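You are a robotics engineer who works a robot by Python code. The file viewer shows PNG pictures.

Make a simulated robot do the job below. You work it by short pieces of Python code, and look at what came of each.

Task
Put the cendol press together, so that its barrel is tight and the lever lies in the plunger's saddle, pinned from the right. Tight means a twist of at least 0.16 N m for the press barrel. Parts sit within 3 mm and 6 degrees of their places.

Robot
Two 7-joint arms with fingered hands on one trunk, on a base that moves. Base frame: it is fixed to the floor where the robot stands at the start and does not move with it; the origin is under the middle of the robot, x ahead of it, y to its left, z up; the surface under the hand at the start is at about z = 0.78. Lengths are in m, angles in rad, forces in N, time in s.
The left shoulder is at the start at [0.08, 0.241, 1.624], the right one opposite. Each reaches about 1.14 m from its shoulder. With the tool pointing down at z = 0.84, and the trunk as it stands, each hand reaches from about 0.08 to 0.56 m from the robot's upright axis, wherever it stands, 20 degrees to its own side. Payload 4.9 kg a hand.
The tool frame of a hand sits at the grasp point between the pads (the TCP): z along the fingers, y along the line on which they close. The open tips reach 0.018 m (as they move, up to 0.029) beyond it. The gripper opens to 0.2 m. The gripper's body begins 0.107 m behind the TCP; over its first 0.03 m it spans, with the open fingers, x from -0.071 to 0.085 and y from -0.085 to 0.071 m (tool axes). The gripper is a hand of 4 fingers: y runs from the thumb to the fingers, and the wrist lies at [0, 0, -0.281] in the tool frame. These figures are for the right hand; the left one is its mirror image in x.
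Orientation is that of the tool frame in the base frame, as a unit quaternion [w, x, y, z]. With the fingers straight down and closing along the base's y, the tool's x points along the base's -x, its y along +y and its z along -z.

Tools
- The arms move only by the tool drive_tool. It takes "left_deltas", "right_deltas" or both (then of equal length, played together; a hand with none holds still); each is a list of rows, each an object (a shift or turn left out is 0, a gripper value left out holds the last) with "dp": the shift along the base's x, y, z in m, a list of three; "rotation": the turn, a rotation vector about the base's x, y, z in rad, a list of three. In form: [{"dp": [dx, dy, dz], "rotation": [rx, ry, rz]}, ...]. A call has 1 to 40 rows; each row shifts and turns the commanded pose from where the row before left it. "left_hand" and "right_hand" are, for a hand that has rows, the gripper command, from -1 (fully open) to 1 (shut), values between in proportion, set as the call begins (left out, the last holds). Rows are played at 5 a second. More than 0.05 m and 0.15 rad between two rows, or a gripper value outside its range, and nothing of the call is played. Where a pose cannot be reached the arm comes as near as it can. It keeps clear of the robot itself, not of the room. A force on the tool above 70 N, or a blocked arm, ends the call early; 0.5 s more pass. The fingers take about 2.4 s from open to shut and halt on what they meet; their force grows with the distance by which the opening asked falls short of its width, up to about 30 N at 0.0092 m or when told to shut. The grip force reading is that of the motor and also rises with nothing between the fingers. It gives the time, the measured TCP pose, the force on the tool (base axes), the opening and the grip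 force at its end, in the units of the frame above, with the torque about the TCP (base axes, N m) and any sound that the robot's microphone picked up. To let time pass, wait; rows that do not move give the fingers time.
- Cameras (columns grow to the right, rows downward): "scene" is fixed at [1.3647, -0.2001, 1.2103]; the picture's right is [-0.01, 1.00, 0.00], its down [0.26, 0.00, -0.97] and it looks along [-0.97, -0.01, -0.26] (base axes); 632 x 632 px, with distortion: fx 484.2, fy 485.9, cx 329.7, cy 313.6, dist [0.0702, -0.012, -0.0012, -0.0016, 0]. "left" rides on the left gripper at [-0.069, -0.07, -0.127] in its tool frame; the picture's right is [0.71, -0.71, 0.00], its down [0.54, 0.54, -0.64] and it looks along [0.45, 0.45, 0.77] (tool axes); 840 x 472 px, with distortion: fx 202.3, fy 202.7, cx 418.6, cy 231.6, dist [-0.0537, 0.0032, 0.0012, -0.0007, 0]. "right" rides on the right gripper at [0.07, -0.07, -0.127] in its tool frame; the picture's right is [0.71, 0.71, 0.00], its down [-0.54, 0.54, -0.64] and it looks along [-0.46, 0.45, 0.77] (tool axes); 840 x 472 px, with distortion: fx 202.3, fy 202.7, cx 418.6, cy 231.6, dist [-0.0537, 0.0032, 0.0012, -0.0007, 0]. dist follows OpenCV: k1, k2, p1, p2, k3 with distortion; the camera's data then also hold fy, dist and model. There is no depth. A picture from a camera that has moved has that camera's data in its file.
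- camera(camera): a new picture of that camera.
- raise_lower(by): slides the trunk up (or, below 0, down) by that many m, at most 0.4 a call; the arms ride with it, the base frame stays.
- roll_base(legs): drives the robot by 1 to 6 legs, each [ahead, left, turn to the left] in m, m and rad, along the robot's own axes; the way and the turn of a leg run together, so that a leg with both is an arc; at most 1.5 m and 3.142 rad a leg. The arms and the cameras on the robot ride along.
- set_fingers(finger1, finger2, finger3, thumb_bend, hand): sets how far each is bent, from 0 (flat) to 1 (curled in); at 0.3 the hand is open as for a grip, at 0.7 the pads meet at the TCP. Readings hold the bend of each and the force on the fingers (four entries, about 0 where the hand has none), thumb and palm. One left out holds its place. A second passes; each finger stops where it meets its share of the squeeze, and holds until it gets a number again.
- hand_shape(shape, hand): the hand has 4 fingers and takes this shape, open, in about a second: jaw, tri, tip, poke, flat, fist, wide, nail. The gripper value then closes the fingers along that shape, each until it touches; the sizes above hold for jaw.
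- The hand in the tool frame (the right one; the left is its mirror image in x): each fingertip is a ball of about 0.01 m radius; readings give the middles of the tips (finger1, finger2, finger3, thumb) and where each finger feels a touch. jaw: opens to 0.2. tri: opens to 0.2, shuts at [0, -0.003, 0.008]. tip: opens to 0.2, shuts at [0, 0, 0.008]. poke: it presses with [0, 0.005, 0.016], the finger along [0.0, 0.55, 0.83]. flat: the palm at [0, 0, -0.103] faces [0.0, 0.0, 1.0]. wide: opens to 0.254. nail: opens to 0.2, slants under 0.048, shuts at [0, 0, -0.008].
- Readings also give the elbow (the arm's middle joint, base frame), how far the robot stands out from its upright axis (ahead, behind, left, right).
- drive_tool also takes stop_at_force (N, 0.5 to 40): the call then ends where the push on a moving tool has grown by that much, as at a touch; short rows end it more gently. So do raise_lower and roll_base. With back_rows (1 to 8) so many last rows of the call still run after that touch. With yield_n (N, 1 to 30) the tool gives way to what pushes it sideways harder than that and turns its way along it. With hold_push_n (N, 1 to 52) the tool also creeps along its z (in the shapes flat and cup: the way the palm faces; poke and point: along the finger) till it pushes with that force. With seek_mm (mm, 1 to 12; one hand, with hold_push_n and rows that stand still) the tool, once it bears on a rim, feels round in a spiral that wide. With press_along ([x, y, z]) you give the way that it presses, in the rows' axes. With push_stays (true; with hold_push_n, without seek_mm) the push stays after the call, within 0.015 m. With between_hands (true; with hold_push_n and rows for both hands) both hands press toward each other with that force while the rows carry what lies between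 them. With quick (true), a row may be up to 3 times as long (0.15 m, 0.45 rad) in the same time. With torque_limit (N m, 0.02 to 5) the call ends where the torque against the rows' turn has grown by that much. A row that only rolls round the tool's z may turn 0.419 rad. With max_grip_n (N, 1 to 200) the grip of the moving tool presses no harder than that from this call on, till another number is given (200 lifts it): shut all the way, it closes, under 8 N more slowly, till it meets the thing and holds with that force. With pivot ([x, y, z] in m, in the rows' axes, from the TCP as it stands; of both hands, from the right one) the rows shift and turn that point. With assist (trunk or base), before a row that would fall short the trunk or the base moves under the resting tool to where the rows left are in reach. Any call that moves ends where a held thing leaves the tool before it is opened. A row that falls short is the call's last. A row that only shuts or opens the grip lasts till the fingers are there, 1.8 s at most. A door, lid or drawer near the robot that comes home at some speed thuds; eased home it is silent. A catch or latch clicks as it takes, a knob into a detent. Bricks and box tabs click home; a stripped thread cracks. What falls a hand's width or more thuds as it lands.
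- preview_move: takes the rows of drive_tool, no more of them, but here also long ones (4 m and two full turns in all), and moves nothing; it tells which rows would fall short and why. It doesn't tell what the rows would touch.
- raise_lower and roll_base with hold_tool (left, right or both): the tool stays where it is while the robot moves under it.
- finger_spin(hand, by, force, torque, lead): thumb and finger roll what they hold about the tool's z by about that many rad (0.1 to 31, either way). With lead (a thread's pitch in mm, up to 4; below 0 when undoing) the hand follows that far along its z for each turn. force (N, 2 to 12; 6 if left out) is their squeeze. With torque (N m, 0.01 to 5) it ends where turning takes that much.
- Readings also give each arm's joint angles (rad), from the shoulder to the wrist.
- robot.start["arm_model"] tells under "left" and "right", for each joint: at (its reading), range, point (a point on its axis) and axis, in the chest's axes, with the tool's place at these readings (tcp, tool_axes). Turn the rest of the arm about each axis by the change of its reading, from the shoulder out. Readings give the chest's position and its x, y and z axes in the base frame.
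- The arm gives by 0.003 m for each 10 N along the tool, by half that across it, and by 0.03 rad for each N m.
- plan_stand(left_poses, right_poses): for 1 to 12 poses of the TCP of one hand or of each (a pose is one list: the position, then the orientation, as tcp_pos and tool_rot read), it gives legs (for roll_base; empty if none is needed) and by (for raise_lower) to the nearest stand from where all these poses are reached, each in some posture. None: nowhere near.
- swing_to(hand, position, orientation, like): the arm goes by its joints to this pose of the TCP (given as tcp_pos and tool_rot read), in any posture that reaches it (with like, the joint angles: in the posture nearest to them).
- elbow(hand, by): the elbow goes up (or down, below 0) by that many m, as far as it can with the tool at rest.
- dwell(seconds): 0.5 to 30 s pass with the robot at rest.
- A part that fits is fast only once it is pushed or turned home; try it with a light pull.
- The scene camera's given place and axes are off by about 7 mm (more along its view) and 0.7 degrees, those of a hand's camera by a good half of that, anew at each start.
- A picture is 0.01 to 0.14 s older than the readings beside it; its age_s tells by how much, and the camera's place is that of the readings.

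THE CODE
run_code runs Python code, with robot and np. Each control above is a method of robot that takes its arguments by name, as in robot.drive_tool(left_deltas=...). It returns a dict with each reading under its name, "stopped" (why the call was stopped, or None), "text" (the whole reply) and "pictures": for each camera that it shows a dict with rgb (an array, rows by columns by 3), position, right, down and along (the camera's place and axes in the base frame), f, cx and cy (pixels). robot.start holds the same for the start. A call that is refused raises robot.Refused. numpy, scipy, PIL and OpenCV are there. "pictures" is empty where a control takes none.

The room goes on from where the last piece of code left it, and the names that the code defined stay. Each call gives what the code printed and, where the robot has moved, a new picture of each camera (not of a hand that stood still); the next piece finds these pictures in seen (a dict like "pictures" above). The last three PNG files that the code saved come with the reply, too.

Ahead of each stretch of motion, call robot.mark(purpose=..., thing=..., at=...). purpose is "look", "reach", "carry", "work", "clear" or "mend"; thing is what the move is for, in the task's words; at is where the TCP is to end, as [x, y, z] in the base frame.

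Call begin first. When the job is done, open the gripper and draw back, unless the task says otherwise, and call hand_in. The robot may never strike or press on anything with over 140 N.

Request:
begin()

```text
The code runs in /workdir/runs/start0.
time_s: 0.0
left_tcp_pos: [0.5801, -0.097, 1.075]
left_tool_rot: [-0.001, 0.0, 1.0, 0.001]
left_contact_force: [0.1, 0.6, 0.2]
left_moment: [0.02, -0.02, 0.0]
left_grip_width: 0.1999
left_grasp_force: 0.1
left_shape: jaw
left_bend: [0.3, 0.3, 0.3, 0.3]
left_finger forces: [0.0, 0.1, 0.0, 0.0, 0.0, 0.0]
left_fingertips: [[-0.1096, 0.0, 0.0082], [-0.0004, 0.1107, 0.0081], [0.1097, 0.0004, 0.0085], [0.0, -0.1099, 0.0086]]
left_joint angles: [-0.567, 0.384, -0.037, 1.613, 0.016, -1.993, 2.178]
left_elbow: [0.2519, 0.1288, 1.223]
right_tcp_pos: [0.4725, -0.5927, 1.0498]
right_tool_rot: [-0.001, 0.0, 1.0, 0.0]
right_contact_force: [0.1, 0.2, -0.1]
right_moment: [-0.05, -0.01, -0.01]
right_grip_width: 0.2
right_grasp_force: 0.0
right_shape: jaw
right_bend: [0.3, 0.3, 0.3, 0.3]
right_finger forces: [0.0, 0.0, 0.0, 0.0, 0.0, 0.1]
right_fingertips: [[0.1094, 0.0, 0.0078], [0.0, 0.1088, 0.0083], [-0.1094, -0.0005, 0.0075], [0.0003, -0.1103, 0.0082]]
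right_joint angles: [0.709, 0.204, 0.028, 1.806, -0.005, -2.009, -2.309]
right_elbow: [0.1782, -0.3277, 1.1911]
trunk travel left (down, up): [-0.642, 0.198]
robot x, y, heading: [0.0006, -0.0015, 0.001]
stands out: [0.7, 0.3, 0.345, 0.714]
chest position: [0.0058, -0.0046, 1.6236]
chest axes: [[1.0, 0.0, -0.0033], [0.0, 1.0, 0.0021], [0.0033, -0.0021, 1.0]]
at 0 s; pictures: scene, right, left
```

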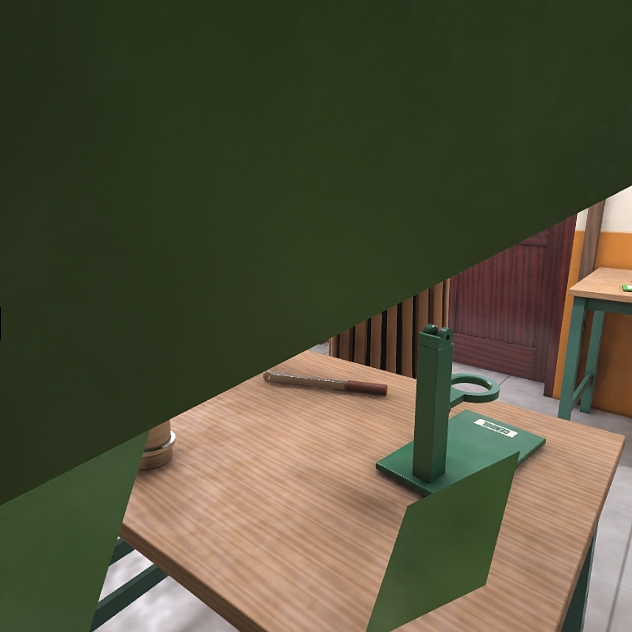

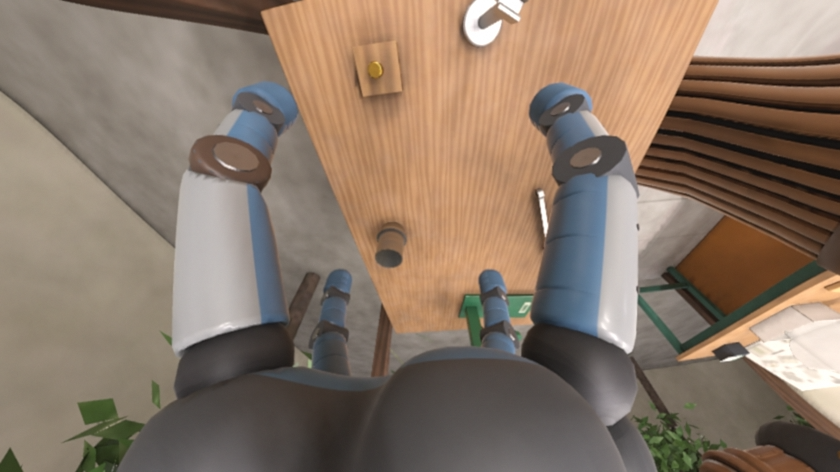

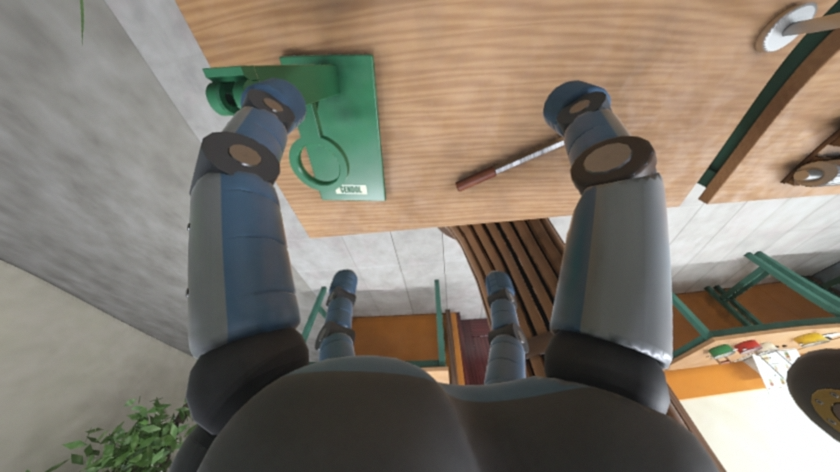

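```python
import numpy as np, cv2
from PIL import Image
S=robot.start
print({k:(v if k not in('pictures',) else None) for k,v in S.items()})
for k,p in S['pictures'].items():
    print(k,{a:b for a,b in p.items() if a!='rgb'})
def crop(p,x0,y0,x1,y1,s,name):
    im=Image.fromarray(p['rgb']).crop((x0,y0,x1,y1)).resize((int((x1-x0)*s),int((y1-y0)*s)),Image.LANCZOS)
    im.save(name)
P=S['pictures']
crop(P['scene'],100,280,632,632,2.5,'a.png')
crop(P['right'],250,0,650,350,3,'b.png')
crop(P['left'],170,0,840,260,2.2,'c.png')
```

```text
{'stopped': None, 'text': 'time_s: 0.0\nleft_tcp_pos: [0.5801, -0.097, 1.075]\nleft_tool_rot: [-0.001, 0.0, 1.0, 0.001]\nleft_contact_force: [0.1, 0.6, 0.2]\nleft_moment: [0.02, -0.02, 0.0]\nleft_grip_width: 0.1999\nleft_grasp_force: 0.1\nleft_shape: jaw\nleft_bend: [0.3, 0.3, 0.3, 0.3]\nleft_finger forces: [0.0, 0.1, 0.0, 0.0, 0.0, 0.0]\nleft_fingertips: [[-0.1096, 0.0, 0.0082], [-0.0004, 0.1107, 0.0081], [0.1097, 0.0004, 0.0085], [0.0, -0.1099, 0.0086]]\nleft_joint angles: [-0.567, 0.384, -0.037, 1.613, 0.016, -1.993, 2.178]\nleft_elbow: [0.2519, 0.1288, 1.223]\nright_tcp_pos: [0.4725, -0.5927, 1.0498]\nright_tool_rot: [-0.001, 0.0, 1.0, 0.0]\nright_contact_force: [0.1, 0.2, -0.1]\nright_moment: [-0.05, -0.01, -0.01]\nright_grip_width: 0.2\nright_grasp_force: 0.0\nright_shape: jaw\nright_bend: [0.3, 0.3, 0.3, 0.3]\nright_finger forces: [0.0, 0.0, 0.0, 0.0, 0.0, 0.1]\nright_fingertips: [[0.1094, 0.0, 0.0078], [0.0, 0.1088, 0.0083], [-0.1094, -0.0005, 0.0075], [0.0003, -0.1103, 0.0082]]\nright_joint angles: [0.709, 0.204, 0.028, 1.806, -0.005, -2.009, -2.309]\nright_elbow: [0.1782, -0.3277, 1.1911]\ntrunk travel left (down, up): [-0.642, 0.198]\nrobot x, y, heading: [0.0006, -0.0015, 0.001]\nstands out: [0.7, 0.3, 0.345, 0.714]\nchest position: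 [0.0058, -0.0046, 1.6236]\nchest axes: [[1.0, 0.0, -0.0033], [0.0, 1.0, 0.0021], [0.0033, -0.0021, 1.0]]', 'time_s': 0.0, 'left_tcp_pos': [0.5801, -0.097, 1.075], 'left_tool_rot': [-0.001, 0.0, 1.0, 0.001], 'left_contact_force': [0.1, 0.6, 0.2], 'left_moment': [0.02, -0.02, 0.0], 'left_grip_width': 0.1999, 'left_grasp_force': 0.1, 'left_shape': 'jaw', 'left_bend': [0.3, 0.3, 0.3, 0.3], 'left_finger forces': [0.0, 0.1, 0.0, 0.0, 0.0, 0.0], 'left_fingertips': [[-0.1096, 0.0, 0.0082], [-0.0004, 0.1107, 0.0081], [0.1097, 0.0004, 0.0085], [0.0, -0.1099, 0.0086]], 'left_joint angles': [-0.567, 0.384, -0.037, 1.613, 0.016, -1.993, 2.178], 'left_elbow': [0.2519, 0.1288, 1.223], 'right_tcp_pos': [0.4725, -0.5927, 1.0498], 'right_tool_rot': [-0.001, 0.0, 1.0, 0.0], 'right_contact_force': [0.1, 0.2, -0.1], 'right_moment': [-0.05, -0.01, -0.01], 'right_grip_width': 0.2, 'right_grasp_force': 0.0, 'right_shape': 'jaw', 'right_bend': [0.3, 0.3, 0.3, 0.3], 'right_finger forces': [0.0, 0.0, 0.0, 0.0, 0.0, 0.1], 'right_fingertips': [[0.1094, 0.0, 0.0078], [0.0, 0.1088, 0.0083], [-0.1094, -0.0005, 0.0075], [0.0003, -0.1103, 0.0082]], 'right_joint angles': [0.709, 0.204, 0.028, 1.806, -0.005, -2.009, -2.309], 'right_elbow': [0.1782, -0.3277, 1.1911], 'trunk travel left (down, up)': [-0.642, 0.198], 'robot x, y, heading': [0.0006, -0.0015, 0.001], 'stands out': [0.7, 0.3, 0.345, 0.714], 'chest position': [0.0058, -0.0046, 1.6236], 'chest axes': [[1.0, 0.0, -0.0033], [0.0, 1.0, 0.0021], [0.0033, -0.0021, 1.0]], 'pictures': None, 'arm_model': {'left': {'at': [-0.56723, 0.38327, -0.03735, 1.61338, 0.01484, -1.99386, 2.17869], 'range': [[-1.8675, 1.8675], [-1.15192, 2.16421], [-2.56563, 2.56563], [0.03491, 2.56563], [-2.86234, 2.86234], [-2.00713, 2.00713], [-3.00197, 3.00197]], 'point': [[0.0743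, 0.2445, 0.1102], [0.0746, 0.2443, -0.0001], [0.1174, 0.2171, -0.1243], [0.2485, 0.1317, -0.3986], [0.3616, 0.0538, -0.3812], [0.5711, -0.0921, -0.2643], [0.5715, -0.0923, -0.3343]], 'axis': [[-0.0033, 0.0021, 1.0], [-0.5373, -0.8434, 0.0], [-0.3185, 0.2029, 0.926], [-0.566, -0.8243, -0.0141], [-0.7462, 0.5195, -0.4164], [-0.5712, -0.8208, -0.0006], [-0.0056, 0.0032, 1.0]], 'slides': [False, False, False, False, False, False, False], 'tcp': [0.5726, -0.093, -0.5451], 'tool_axes': [[-1.0, 0.0, -0.0056], [0.0, 1.0, -0.0032], [0.0056, -0.0032, -1.0]]}, 'right': {'at': [0.70808, 0.20438, 0.02827, 1.80729, -0.00559, -2.00922, -2.3089], 'range': [[-1.8675, 1.8675], [-1.15192, 2.16421], [-2.56563, 2.56563], [0.03491, 2.56563], [-2.86234, 2.86234], [-2.00713, 2.00713], [-3.00197, 3.00197]], 'point': [[0.0743, -0.2373, 0.1112], [0.0746, -0.2376, 0.0009], [0.0958, -0.2556, -0.1304], [0.175, -0.3247, -0.4281], [0.2766, -0.4168, -0.4086], [0.4639, -0.5874, -0.2879], [0.4643, -0.5877, -0.3579]], 'axis': [[0.0033, -0.0021, -1.0], [-0.6504, -0.7596, -0.0006], [0.1575, -0.1341, -0.9784], [-0.6711, -0.7414, -0.0064], [0.6674, -0.6079, 0.4302], [-0.6728, -0.7398, -0.0014], [0.0055, -0.0031, -1.0]], 'slides': [False, False, False, False, False, False, False], 'tcp': [0.4655, -0.5883, -0.5686], 'tool_axes': [[-1.0, 0.0, -0.0055], [0.0, 1.0, -0.0031], [0.0055, -0.0031, -1.0]]}}}
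scene {'position': array([ 1.3647, -0.2001,  1.2103]), 'right': array([-0.0068,  1.    ,  0.    ]), 'down': array([ 0.2562,  0.0018, -0.9666]), 'along': array([-0.9666, -0.0066, -0.2562]), 'f': 484.2, 'cx': 329.7, 'cy': 313.6, 'fy': 485.9, 'dist': array([ 0.0702, -0.012 , -0.0012, -0.0016,  0.    ]), 'model': 'radial', 'age_s': 0.044}
right {'position': array([ 0.4019, -0.6616,  1.1768]), 'right': array([-7.069e-01,  7.073e-01,  2.000e-04]), 'down': array([0.5414, 0.5409, 0.6438]), 'along': array([ 0.4553,  0.4552, -0.7652]), 'f': 202.3, 'cx': 418.6, 'cy': 231.6, 'fy': 202.7, 'dist': array([-0.0537,  0.0032,  0.0012, -0.0007,  0.    ]), 'model': 'radial', 'age_s': 0.029}
left {'position': array([ 0.6497, -0.1673,  1.201 ]), 'right': array([-7.072e-01, -7.070e-01, -4.000e-04]), 'down': array([-0.5408,  0.5406,  0.6445]), 'along': array([-0.4555,  0.4559, -0.7646]), 'f': 202.3, 'cx': 418.6, 'cy': 231.6, 'fy': 202.7, 'dist': array([-0.0537,  0.0032,  0.0012, -0.0007,  0.    ]), 'model': 'radial', 'age_s': 0.049}
at 0 s; pictures: a.png, b.png, c.png
```

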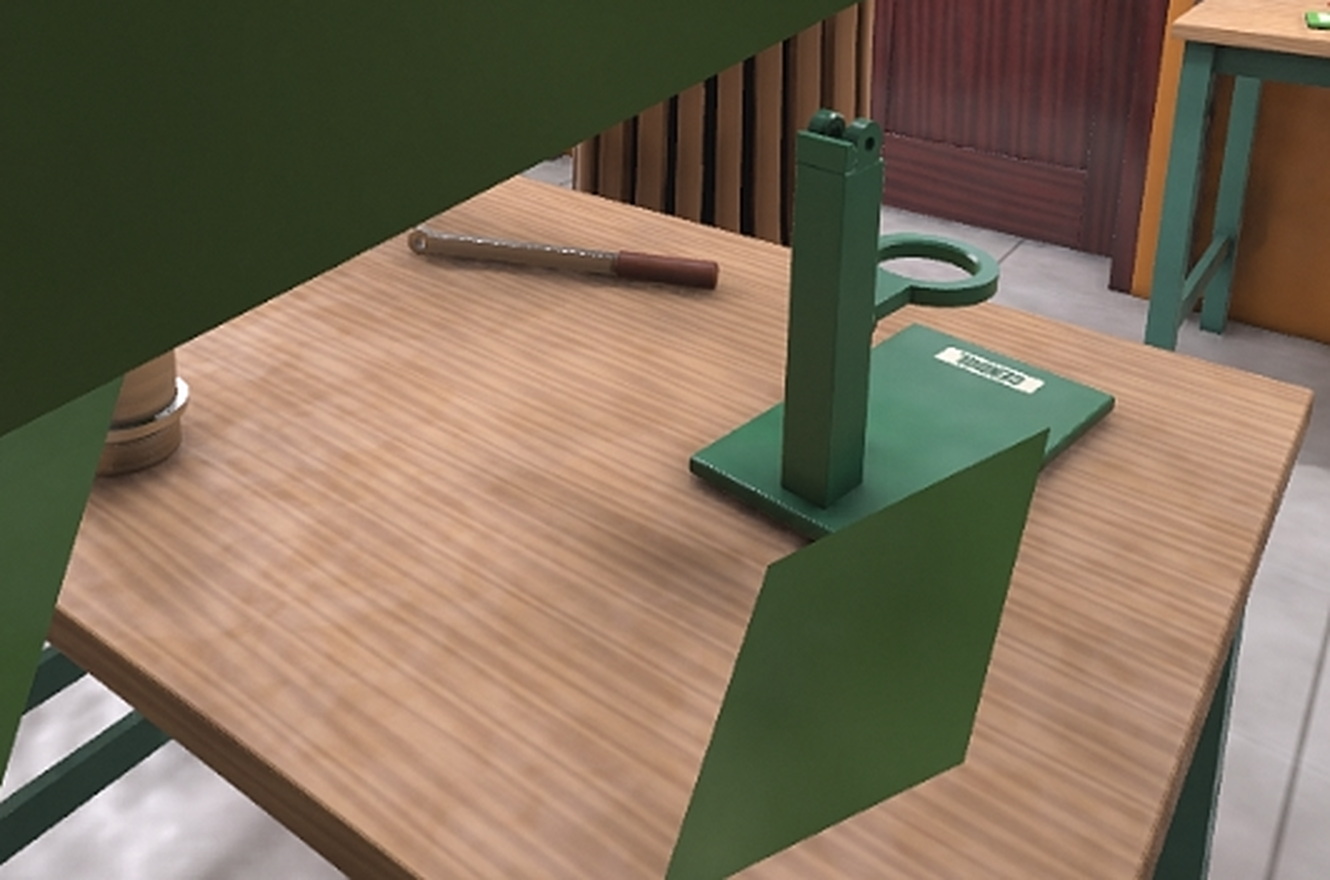

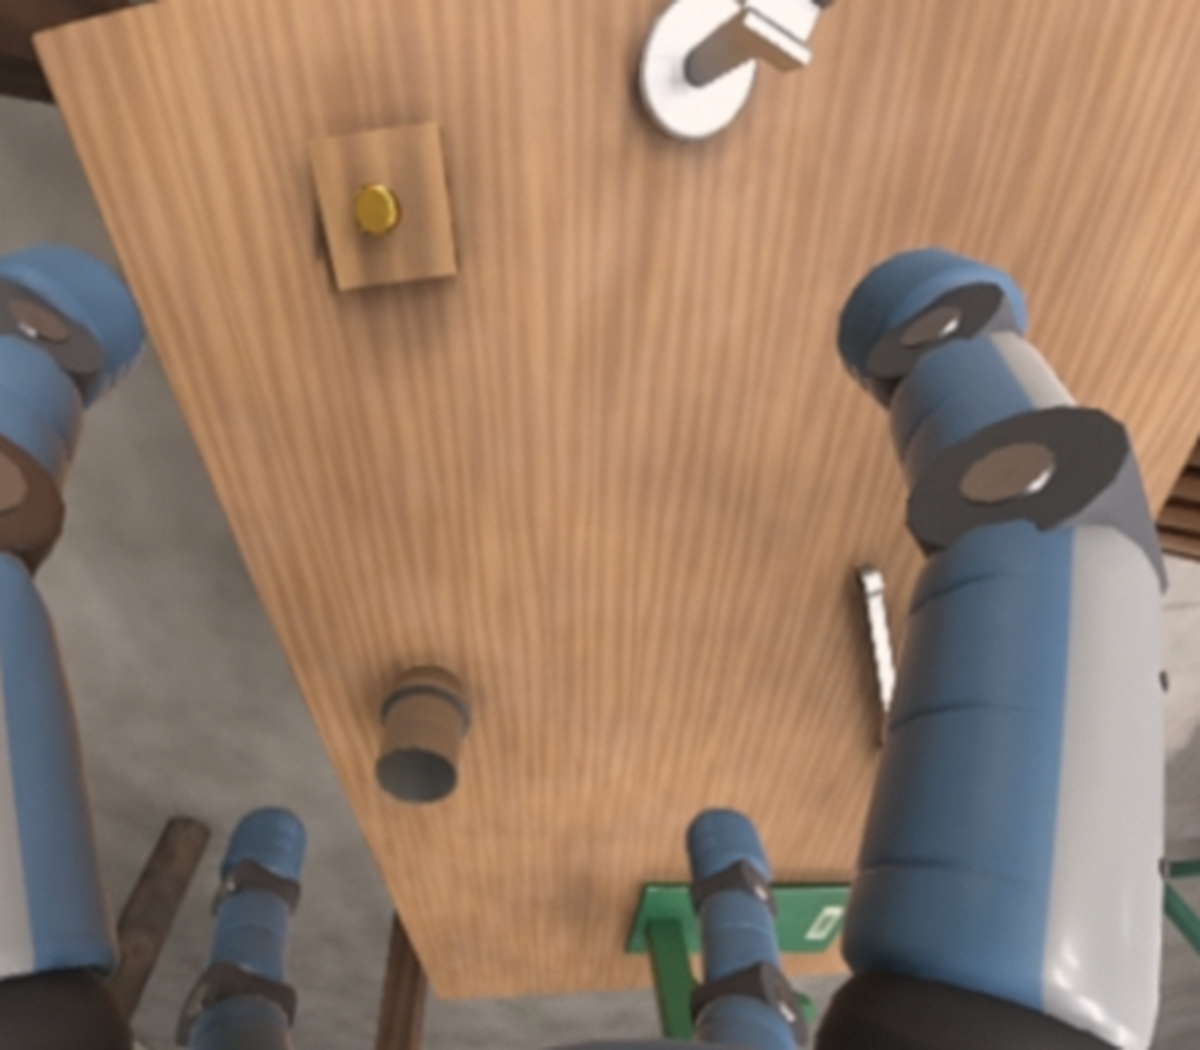

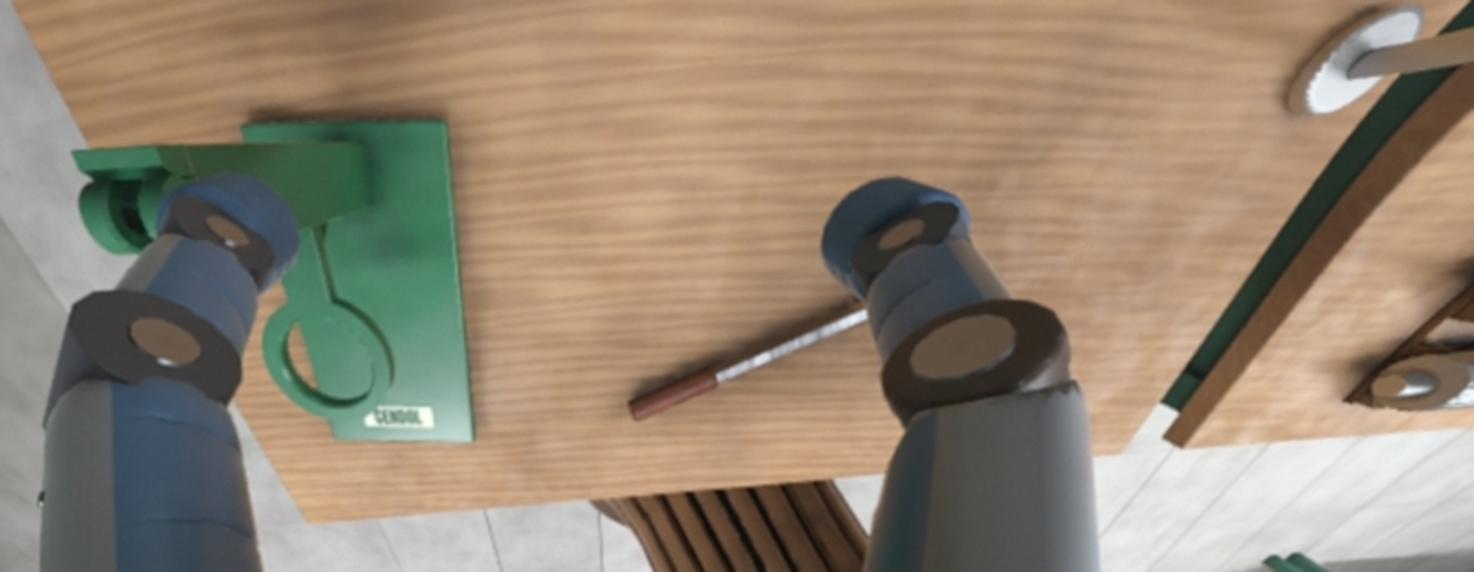

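```python
from scipy.spatial.transform import Rotation as Rot
def Kd(p):
    return np.array([[p['f'],0,p['cx']],[0,p.get('fy',p['f']),p['cy']],[0,0,1.]]),np.array(p['dist'],float)
def Rc(p):
    R=np.array([p['right'],p['down'],p['along']],float)
    u,s,v=np.linalg.svd(R); return u@v
def proj(p,X):
    X=np.atleast_2d(np.array(X,float))
    c=(X-p['position'])@Rc(p).T
    K,d=Kd(p)
    x=c[:,0]/c[:,2];y=c[:,1]/c[:,2]
    r2=x*x+y*y
    rad=1+d[0]*r2+d[1]*r2**2+d[4]*r2**3
    xd=x*rad+2*d[2]*x*y+d[3]*(r2+2*x*x); yd=y*rad+d[2]*(r2+2*y*y)+2*d[3]*x*y
    uv=np.c_[K[0,0]*xd+K[0,2],K[1,1]*yd+K[1,2]]
    uv[c[:,2]<=0.005]=-1e4
    if p['f']<300: uv[r2>9]=-1e4
    return uv
def ray(p,uv):
    K,d=Kd(p)
    uv=np.atleast_2d(np.array(uv,float))
    xd=(uv[:,0]-K[0,2])/K[0,0]; yd=(uv[:,1]-K[1,2])/K[1,1]
    x=xd.copy();y=yd.copy()
    for i in range(200):
        r2=x*x+y*y
        rad=1+d[0]*r2+d[1]*r2**2+d[4]*r2**3
        x=(xd-2*d[2]*x*y-d[3]*(r2+2*x*x))/rad; y=(yd-d[2]*(r2+2*y*y)-2*d[3]*x*y)/rad
    v=np.c_[x,y,np.ones(len(x))]@Rc(p)
    return v/np.linalg.norm(v,axis=1)[:,None]
def onz(p,uv,z):
    v=ray(p,uv); t=(z-p['position'][2])/v[:,2]
    return p['position']+v*t[:,None]
def tri(obs):
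    A=np.zeros((3,3));b=np.zeros(3)
    L=[]
    for p,uv in obs:
        v=ray(p,uv)[0]; M=np.eye(3)-np.outer(v,v); A+=M;b+=M@p['position'];L.append((M,p['position']))
    X=np.linalg.solve(A,b)
    return X,[round(float(np.linalg.norm(M@(X-c))),4) for M,c in L]
def topview(p,x0,x1,y0,y1,z,res=0.001,grid=0.05):
    # up=+x, left=+y
    xs=np.arange(x1,x0,-res); ys=np.arange(y1,y0,-res)
    YY,XX=np.meshgrid(ys,xs)
    uv=proj(p,np.c_[XX.ravel(),YY.ravel(),np.full(XX.size,z)]).reshape(XX.shape+(2,)).astype(np.float32)
    im=cv2.remap(p['rgb'],uv[...,0],uv[...,1],cv2.INTER_CUBIC)
    im=np.ascontiguousarray(im)
    if grid:
        for gx in np.arange(np.ceil(x0/grid)*grid,x1,grid):
            r=int(round((x1-gx)/res)); 
            ov=im.copy();cv2.line(ov,(0,r),(im.shape[1],r),(255,255,0),1); im=cv2.addWeighted(ov,.3,im,.7,0)
            cv2.putText(im,'%.3f'%gx,(2,r-2),0,0.4,(255,255,255),1)
        for gy in np.arange(np.ceil(y0/grid)*grid,y1,grid):
            c=int(round((y1-gy)/res))
            ov=im.copy();cv2.line(ov,(c,0),(c,im.shape[0]),(255,255,0),1); im=cv2.addWeighted(ov,.3,im,.7,0)
            cv2.putText(im,'%.3f'%gy,(c+2,12),0,0.4,(255,255,255),1)
    return im
for k in P:
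    Image.fromarray(topview(P[k],0.0,1.1,-1.0,0.4,0.78,0.001,0.1)).save('top_%s.png'%k)
```

```text
at 0 s; pictures: top_scene.png, top_right.png, top_left.png
```

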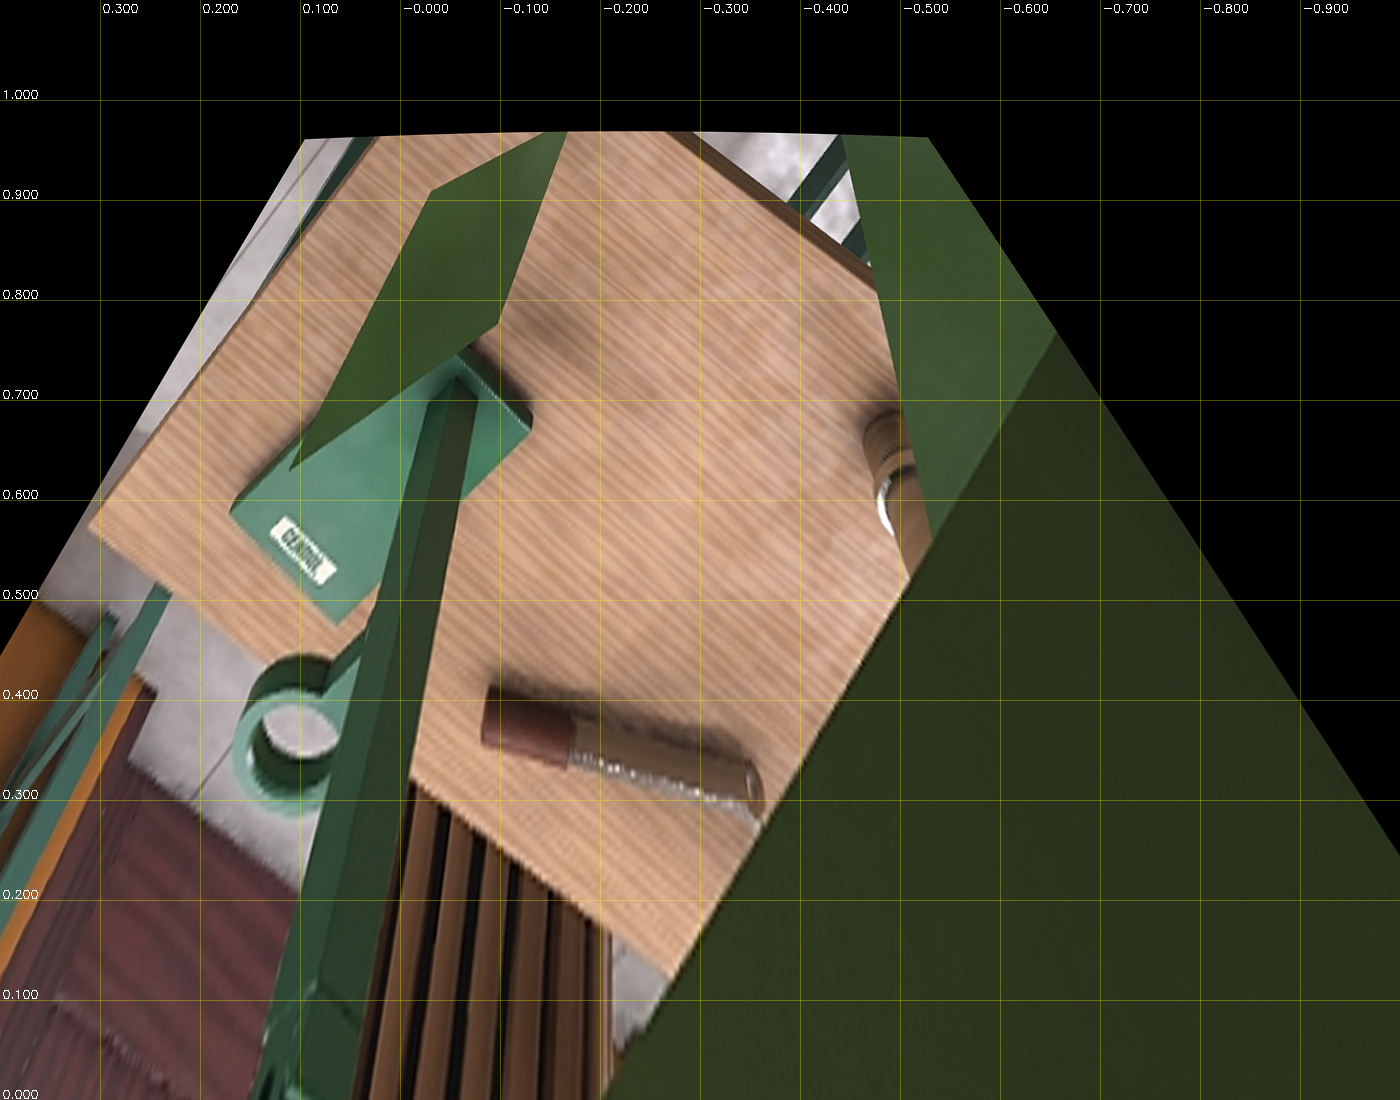

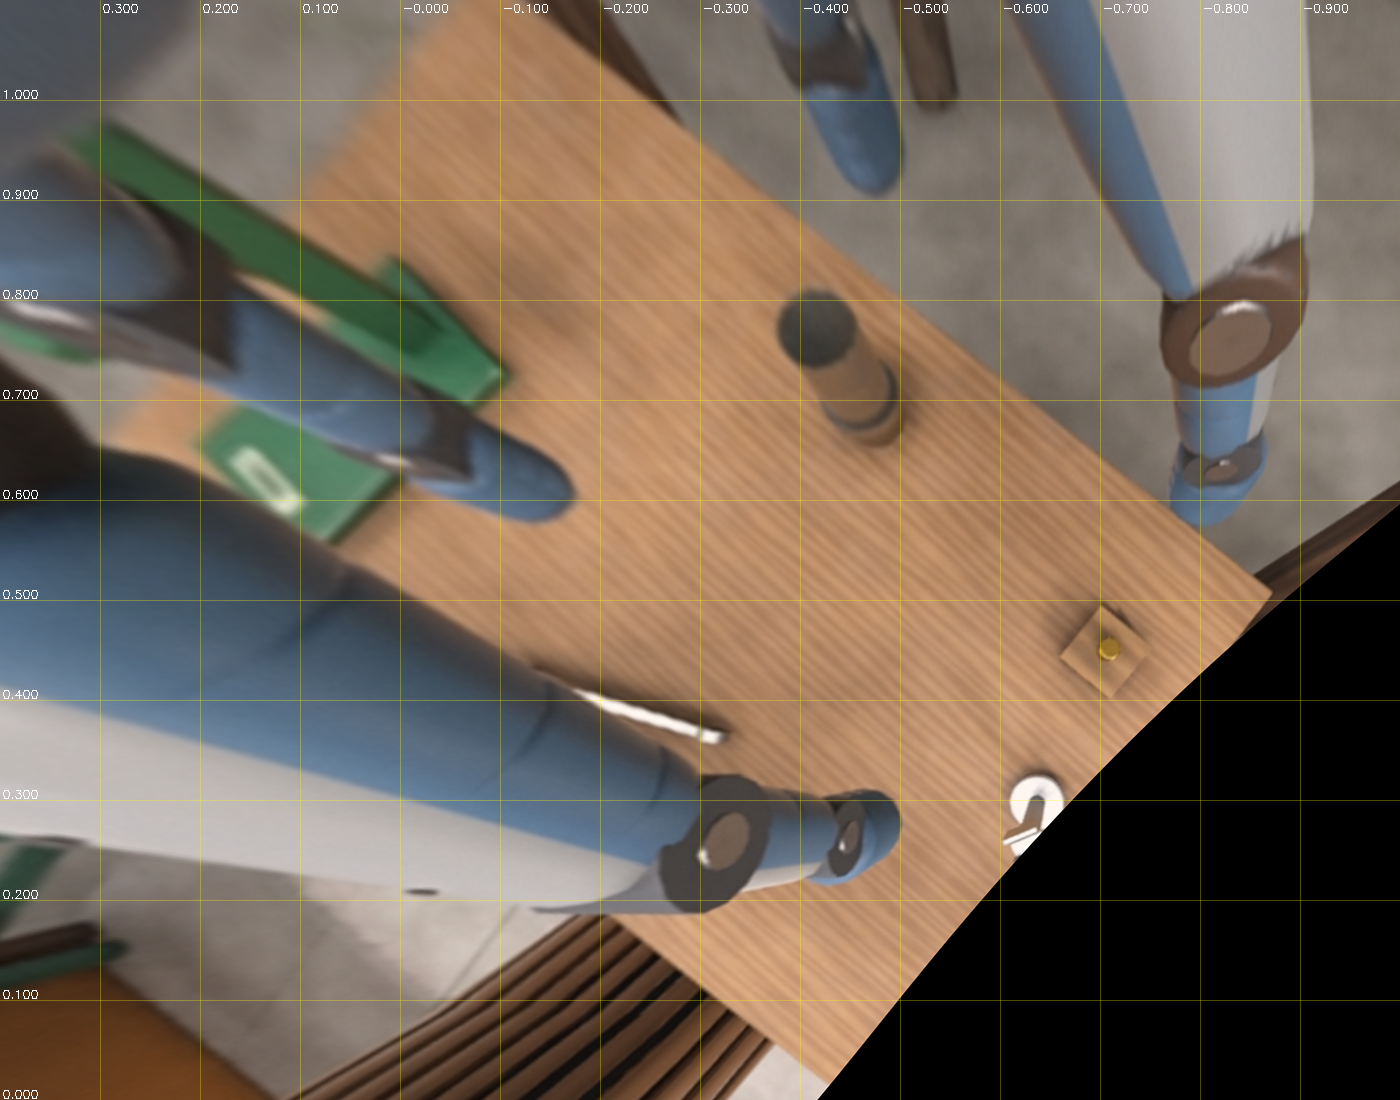

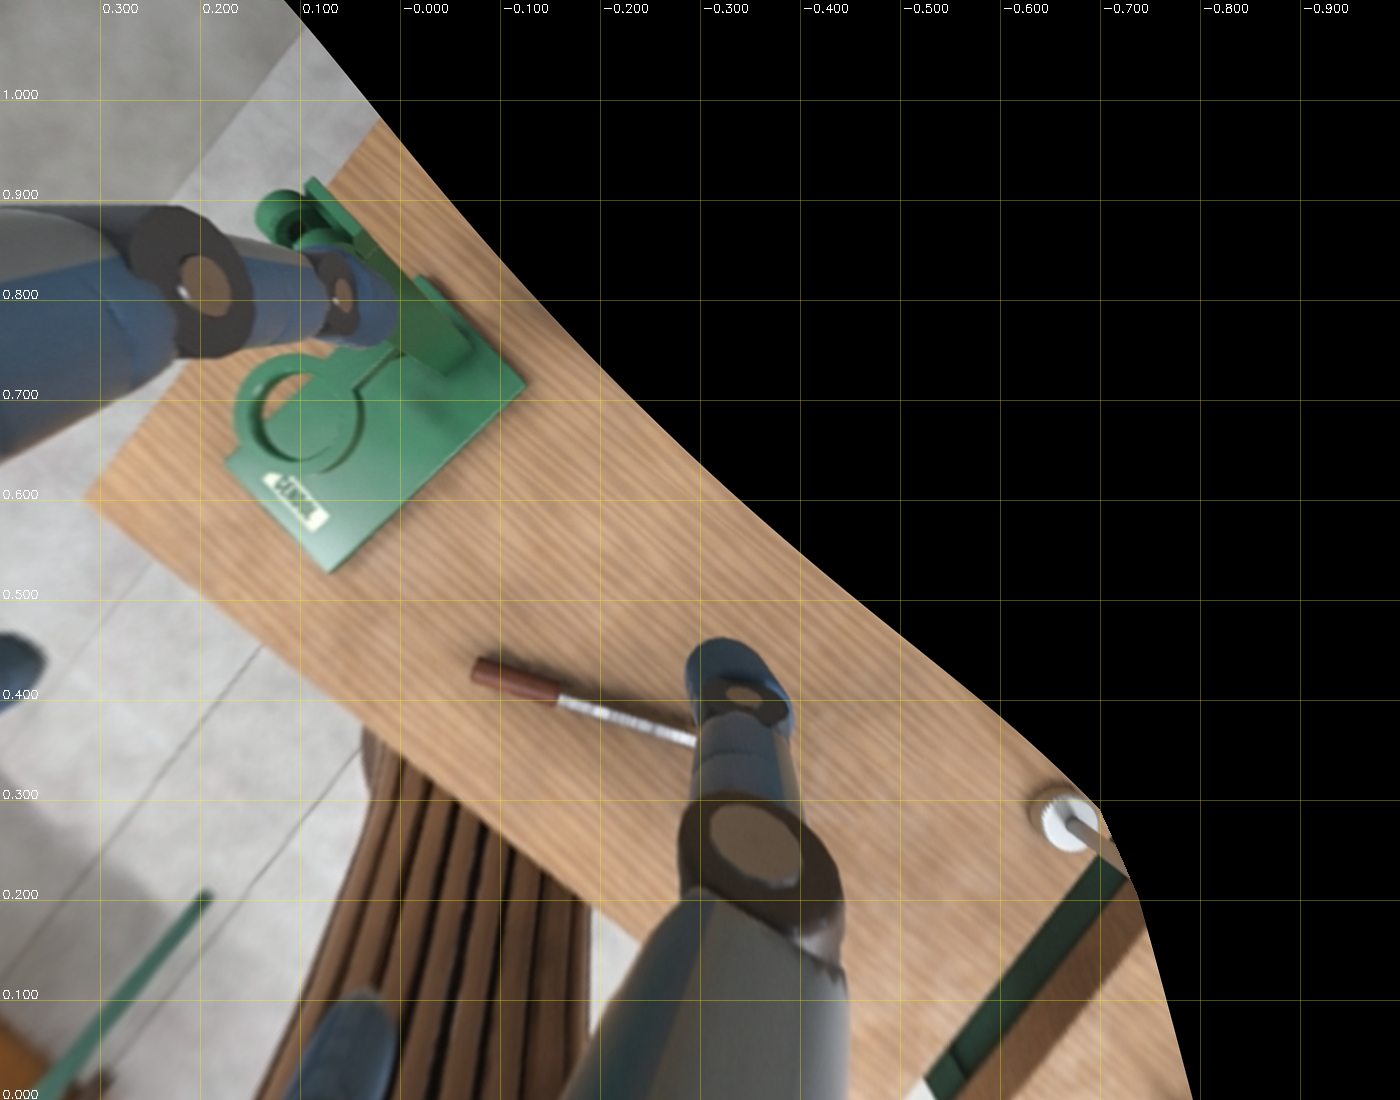

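```python
from PIL import ImageDraw
def zoom(p,x0,y0,x1,y1,s,name=None,step=10,pts=None,lines=None,gamma=1.0):
    a=p['rgb']
    if gamma!=1.0: a=(255*(a/255.)**gamma).astype(np.uint8)
    im=Image.fromarray(a).crop((x0,y0,x1,y1)).resize((int((x1-x0)*s),int((y1-y0)*s)),Image.BICUBIC)
    d=ImageDraw.Draw(im)
    f=lambda u,v:((u-x0+0.5)*s,(v-y0+0.5)*s)
    if step:
        for u in range((x0//step+1)*step,x1,step):
            X,_=f(u,0); d.line([(X,0),(X,8)],fill=(255,255,0)); d.text((X+2,8),str(u),fill=(255,255,0))
            for v in range((y0//step+1)*step,y1,step):
                X,Y=f(u,v); d.ellipse([X-1,Y-1,X+1,Y+1],fill=(255,255,0))
        for v in range((y0//step+1)*step,y1,step):
            _,Y=f(0,v); d.line([(0,Y),(8,Y)],fill=(255,255,0)); d.text((10,Y-5),str(v),fill=(255,255,0))
    if pts is not None:
        for u,v in pts:
            X,Y=f(u,v); d.ellipse([X-2,Y-2,X+2,Y+2],fill=(255,0,0))
    if lines is not None:
        for L in lines:
            L=[f(u,v) for u,v in L if u>-5000]
            if len(L)>1: d.line(L,fill=(255,0,255),width=1)
    if name: im.save(name)
    return im
zoom(P['scene'],405,315,515,425,10,'a.png',gamma=0.7)
zoom(P['left'],195,45,395,215,6,'b.png',gamma=0.8)
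zoom(P['scene'],365,395,555,505,7,'c.png',gamma=0.8)
```

```text
at 0 s; pictures: a.png, b.png, c.png
```

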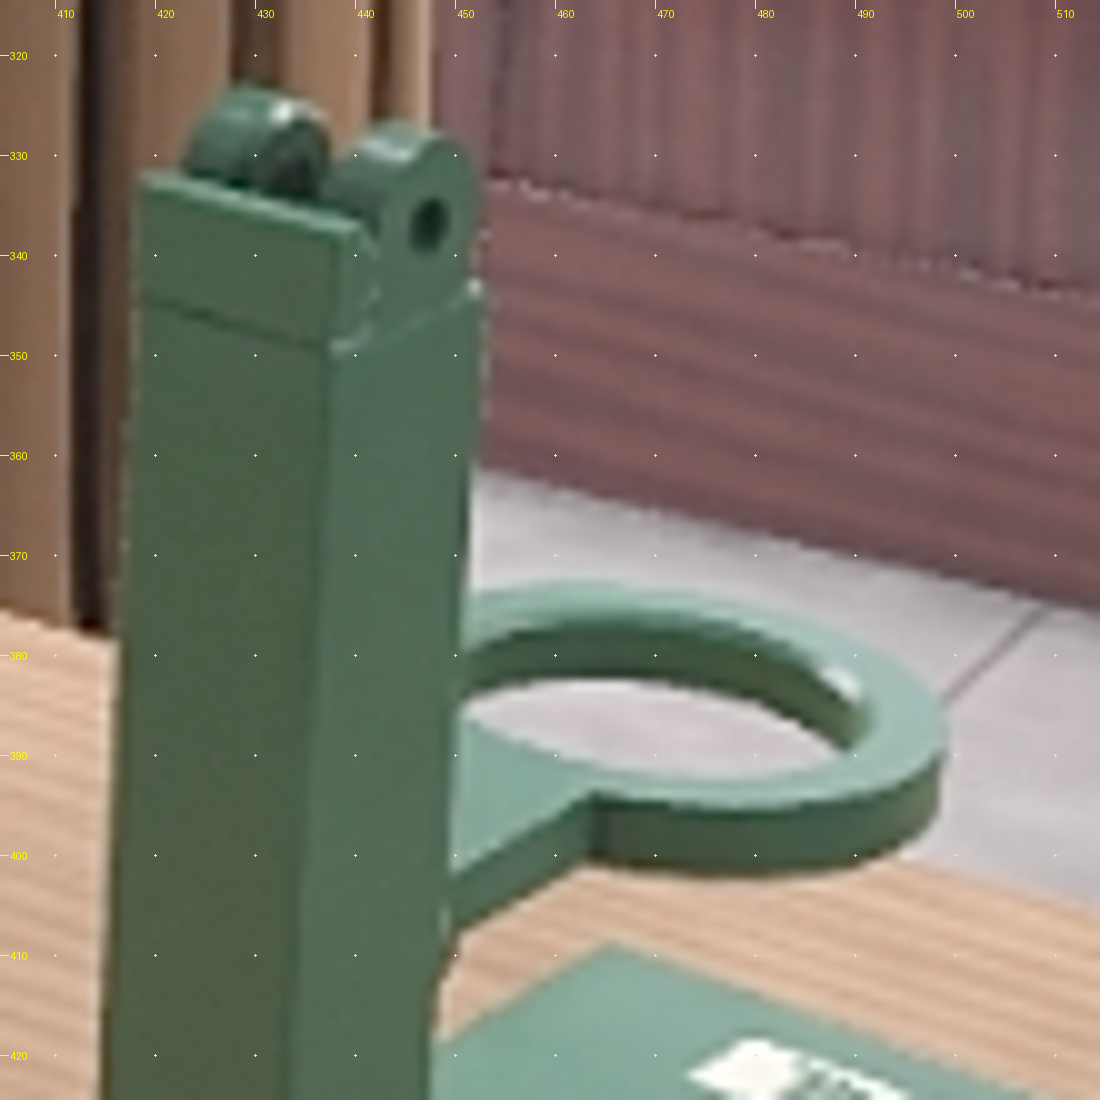

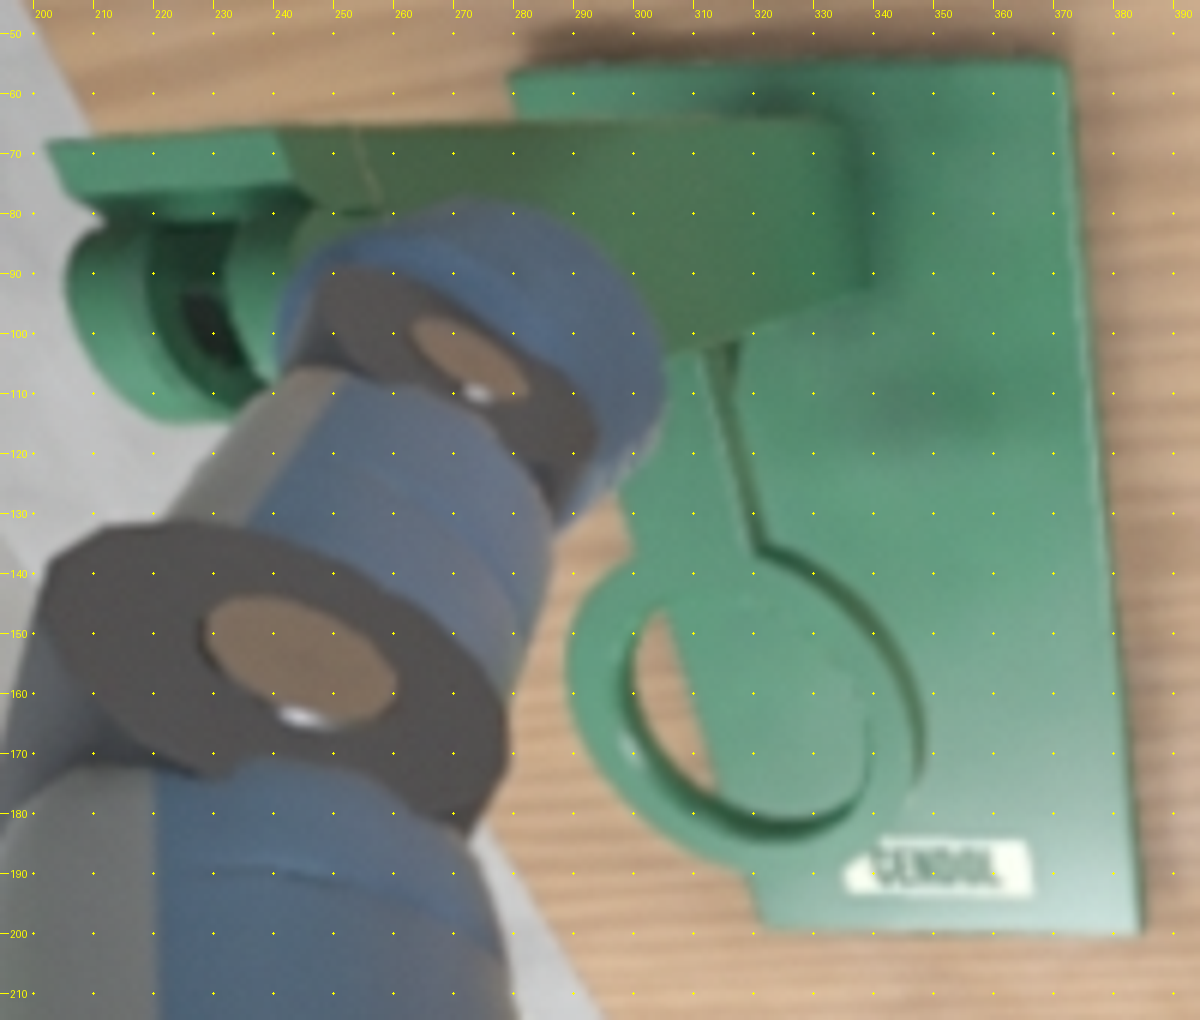

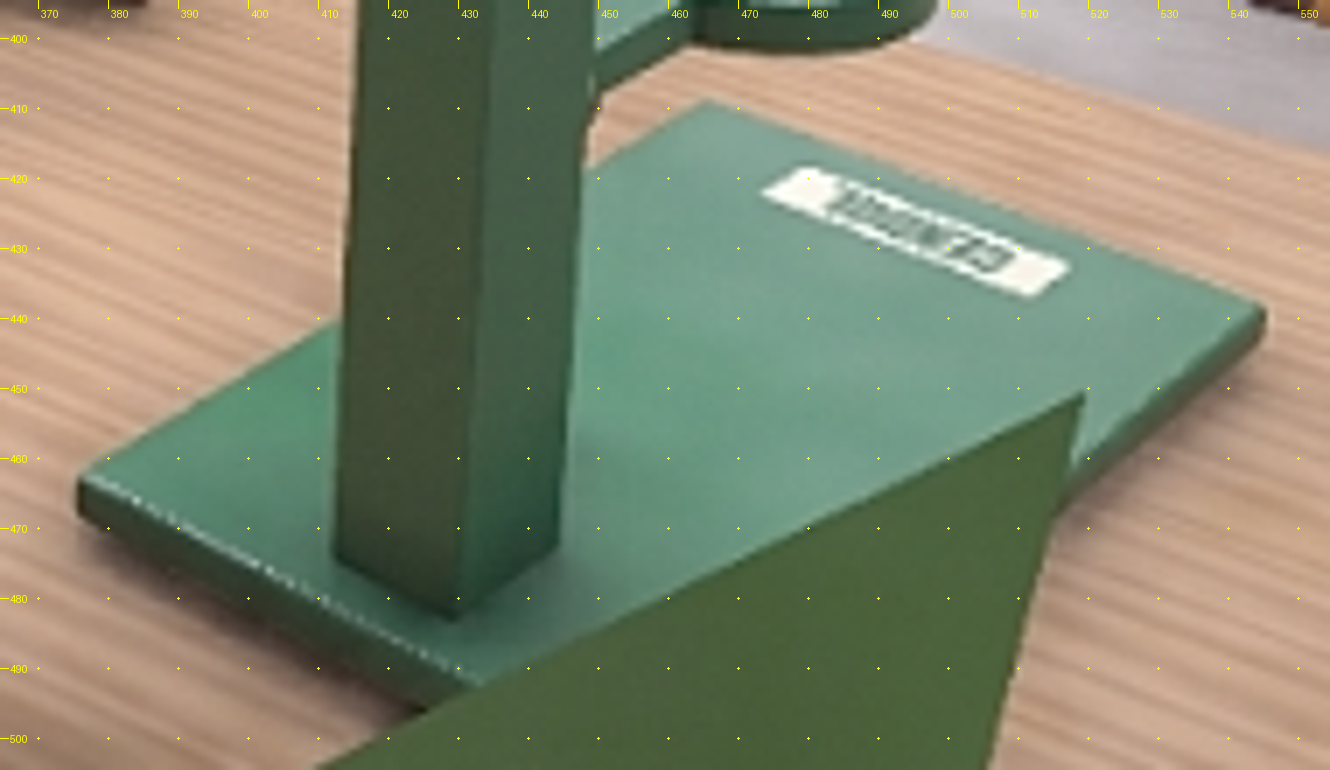

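```python
sc,l0,r0=P['scene'],P['left'],P['right']
feat={'plateFR':((465.5,408.7),(384.5,200)),'plateBR':((375.5,463),(372,54.5)),'plateFL':((545.3,438.5),(321.5,199.5)),
'backtopL':((438,338),(202,68)),'backtopR':((418.5,332),(240,66)),'ring':((468,384),(318,164)),'lblFR':((479,418.4),(366.5,193.7)),'lblBR':((473,422),(365.5,184.5)),'lblFL':((517.5,432.5),(336,193)),'postBR':((412,475),(335,64))}
for k,(a,b) in feat.items(): print(k,*tri([(sc,a),(l0,b)]))
print('table corner',tri([(sc,(625.5,436.5)),(l0,(309.5,237.5))]))
zoom(r0,340,25,420,110,10,'a.png')
zoom(r0,450,0,540,60,12,'b.png')
zoom(r0,360,210,420,280,14,'c.png',gamma=0.7)
```

```text
plateFR [0.53717324 0.04887533 0.81196409] [0.0039, 0.0039]
plateBR [ 0.71139369 -0.13235637  0.80502295] [0.003, 0.003]
plateFL [0.6386603  0.14973901 0.80998703] [0.0031, 0.0031]
backtopL [ 0.76615789 -0.06201558  1.02083968] [0.0028, 0.0028]
backtopR [ 0.74369635 -0.08311209  1.02178164] [0.0028, 0.0028]
ring [0.67444815 0.00885817 0.91916652] [0.0037, 0.0037]
lblFR [0.57522785 0.06295934 0.81249282] [0.0046, 0.0046]
lblBR [0.58957681 0.04768044 0.81225177] [0.0037, 0.0037]
lblFL [0.62374181 0.11067056 0.81178064] [0.0031, 0.0031]
postBR [ 0.7451678  -0.0833407   0.80761487] [0.0026, 0.0026]
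table corner (array([0.60411577, 0.29615493, 0.79636811]), [0.0017, 0.0017])
at 0 s; pictures: a.png, b.png, c.png
```

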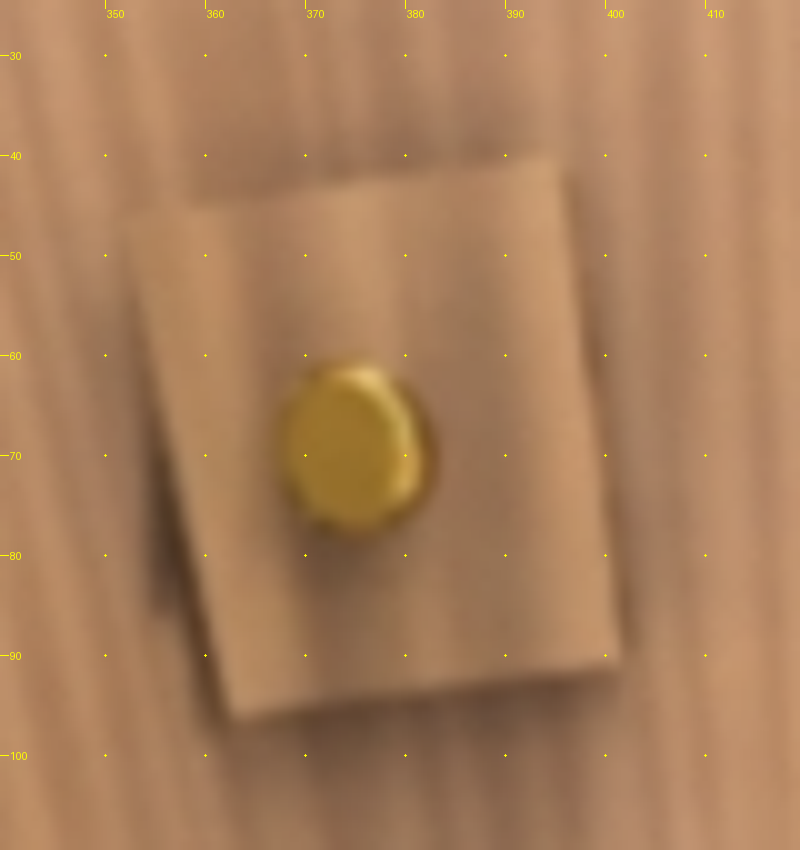

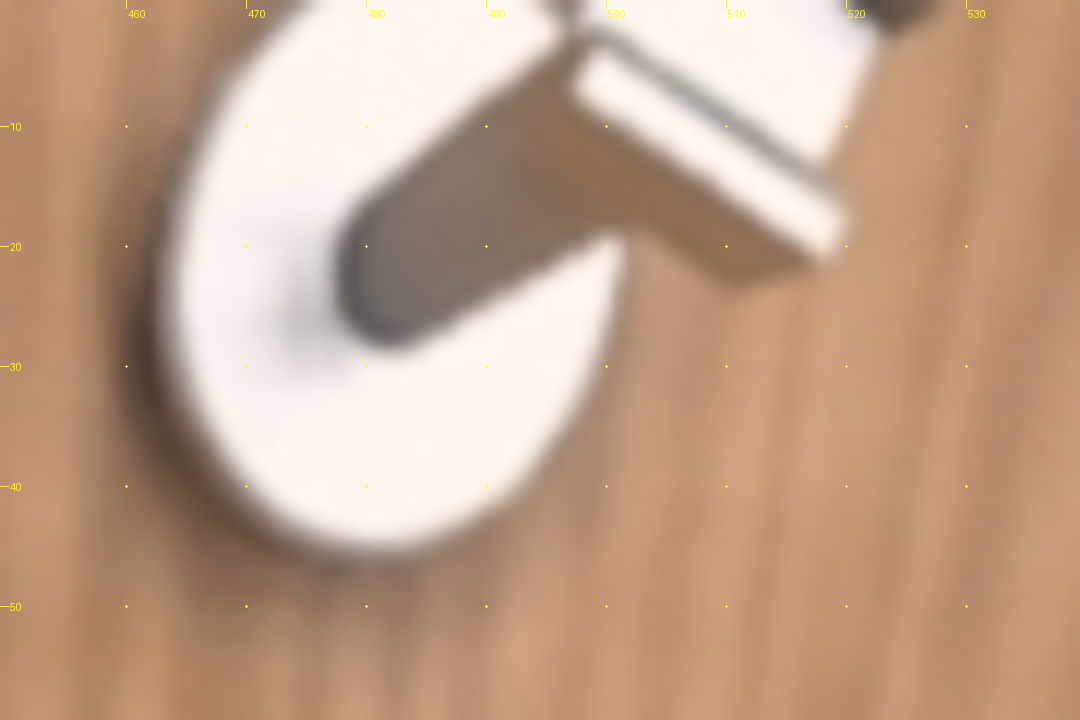

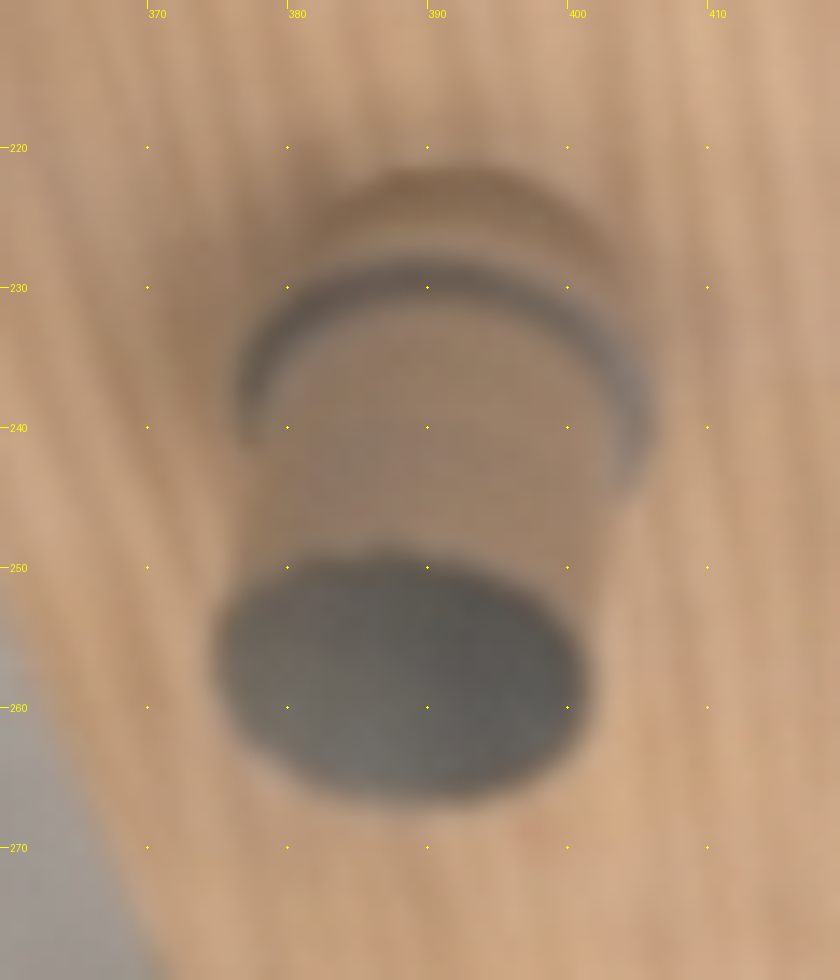

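```python
zoom(sc,255,360,395,405,10,'a.png',gamma=0.8)
zoom(sc,120,405,190,480,12,'b.png',gamma=0.8)
zoom(l0,740,0,840,70,12,'c.png')
```

```text
at 0 s; pictures: a.png, b.png, c.png
```

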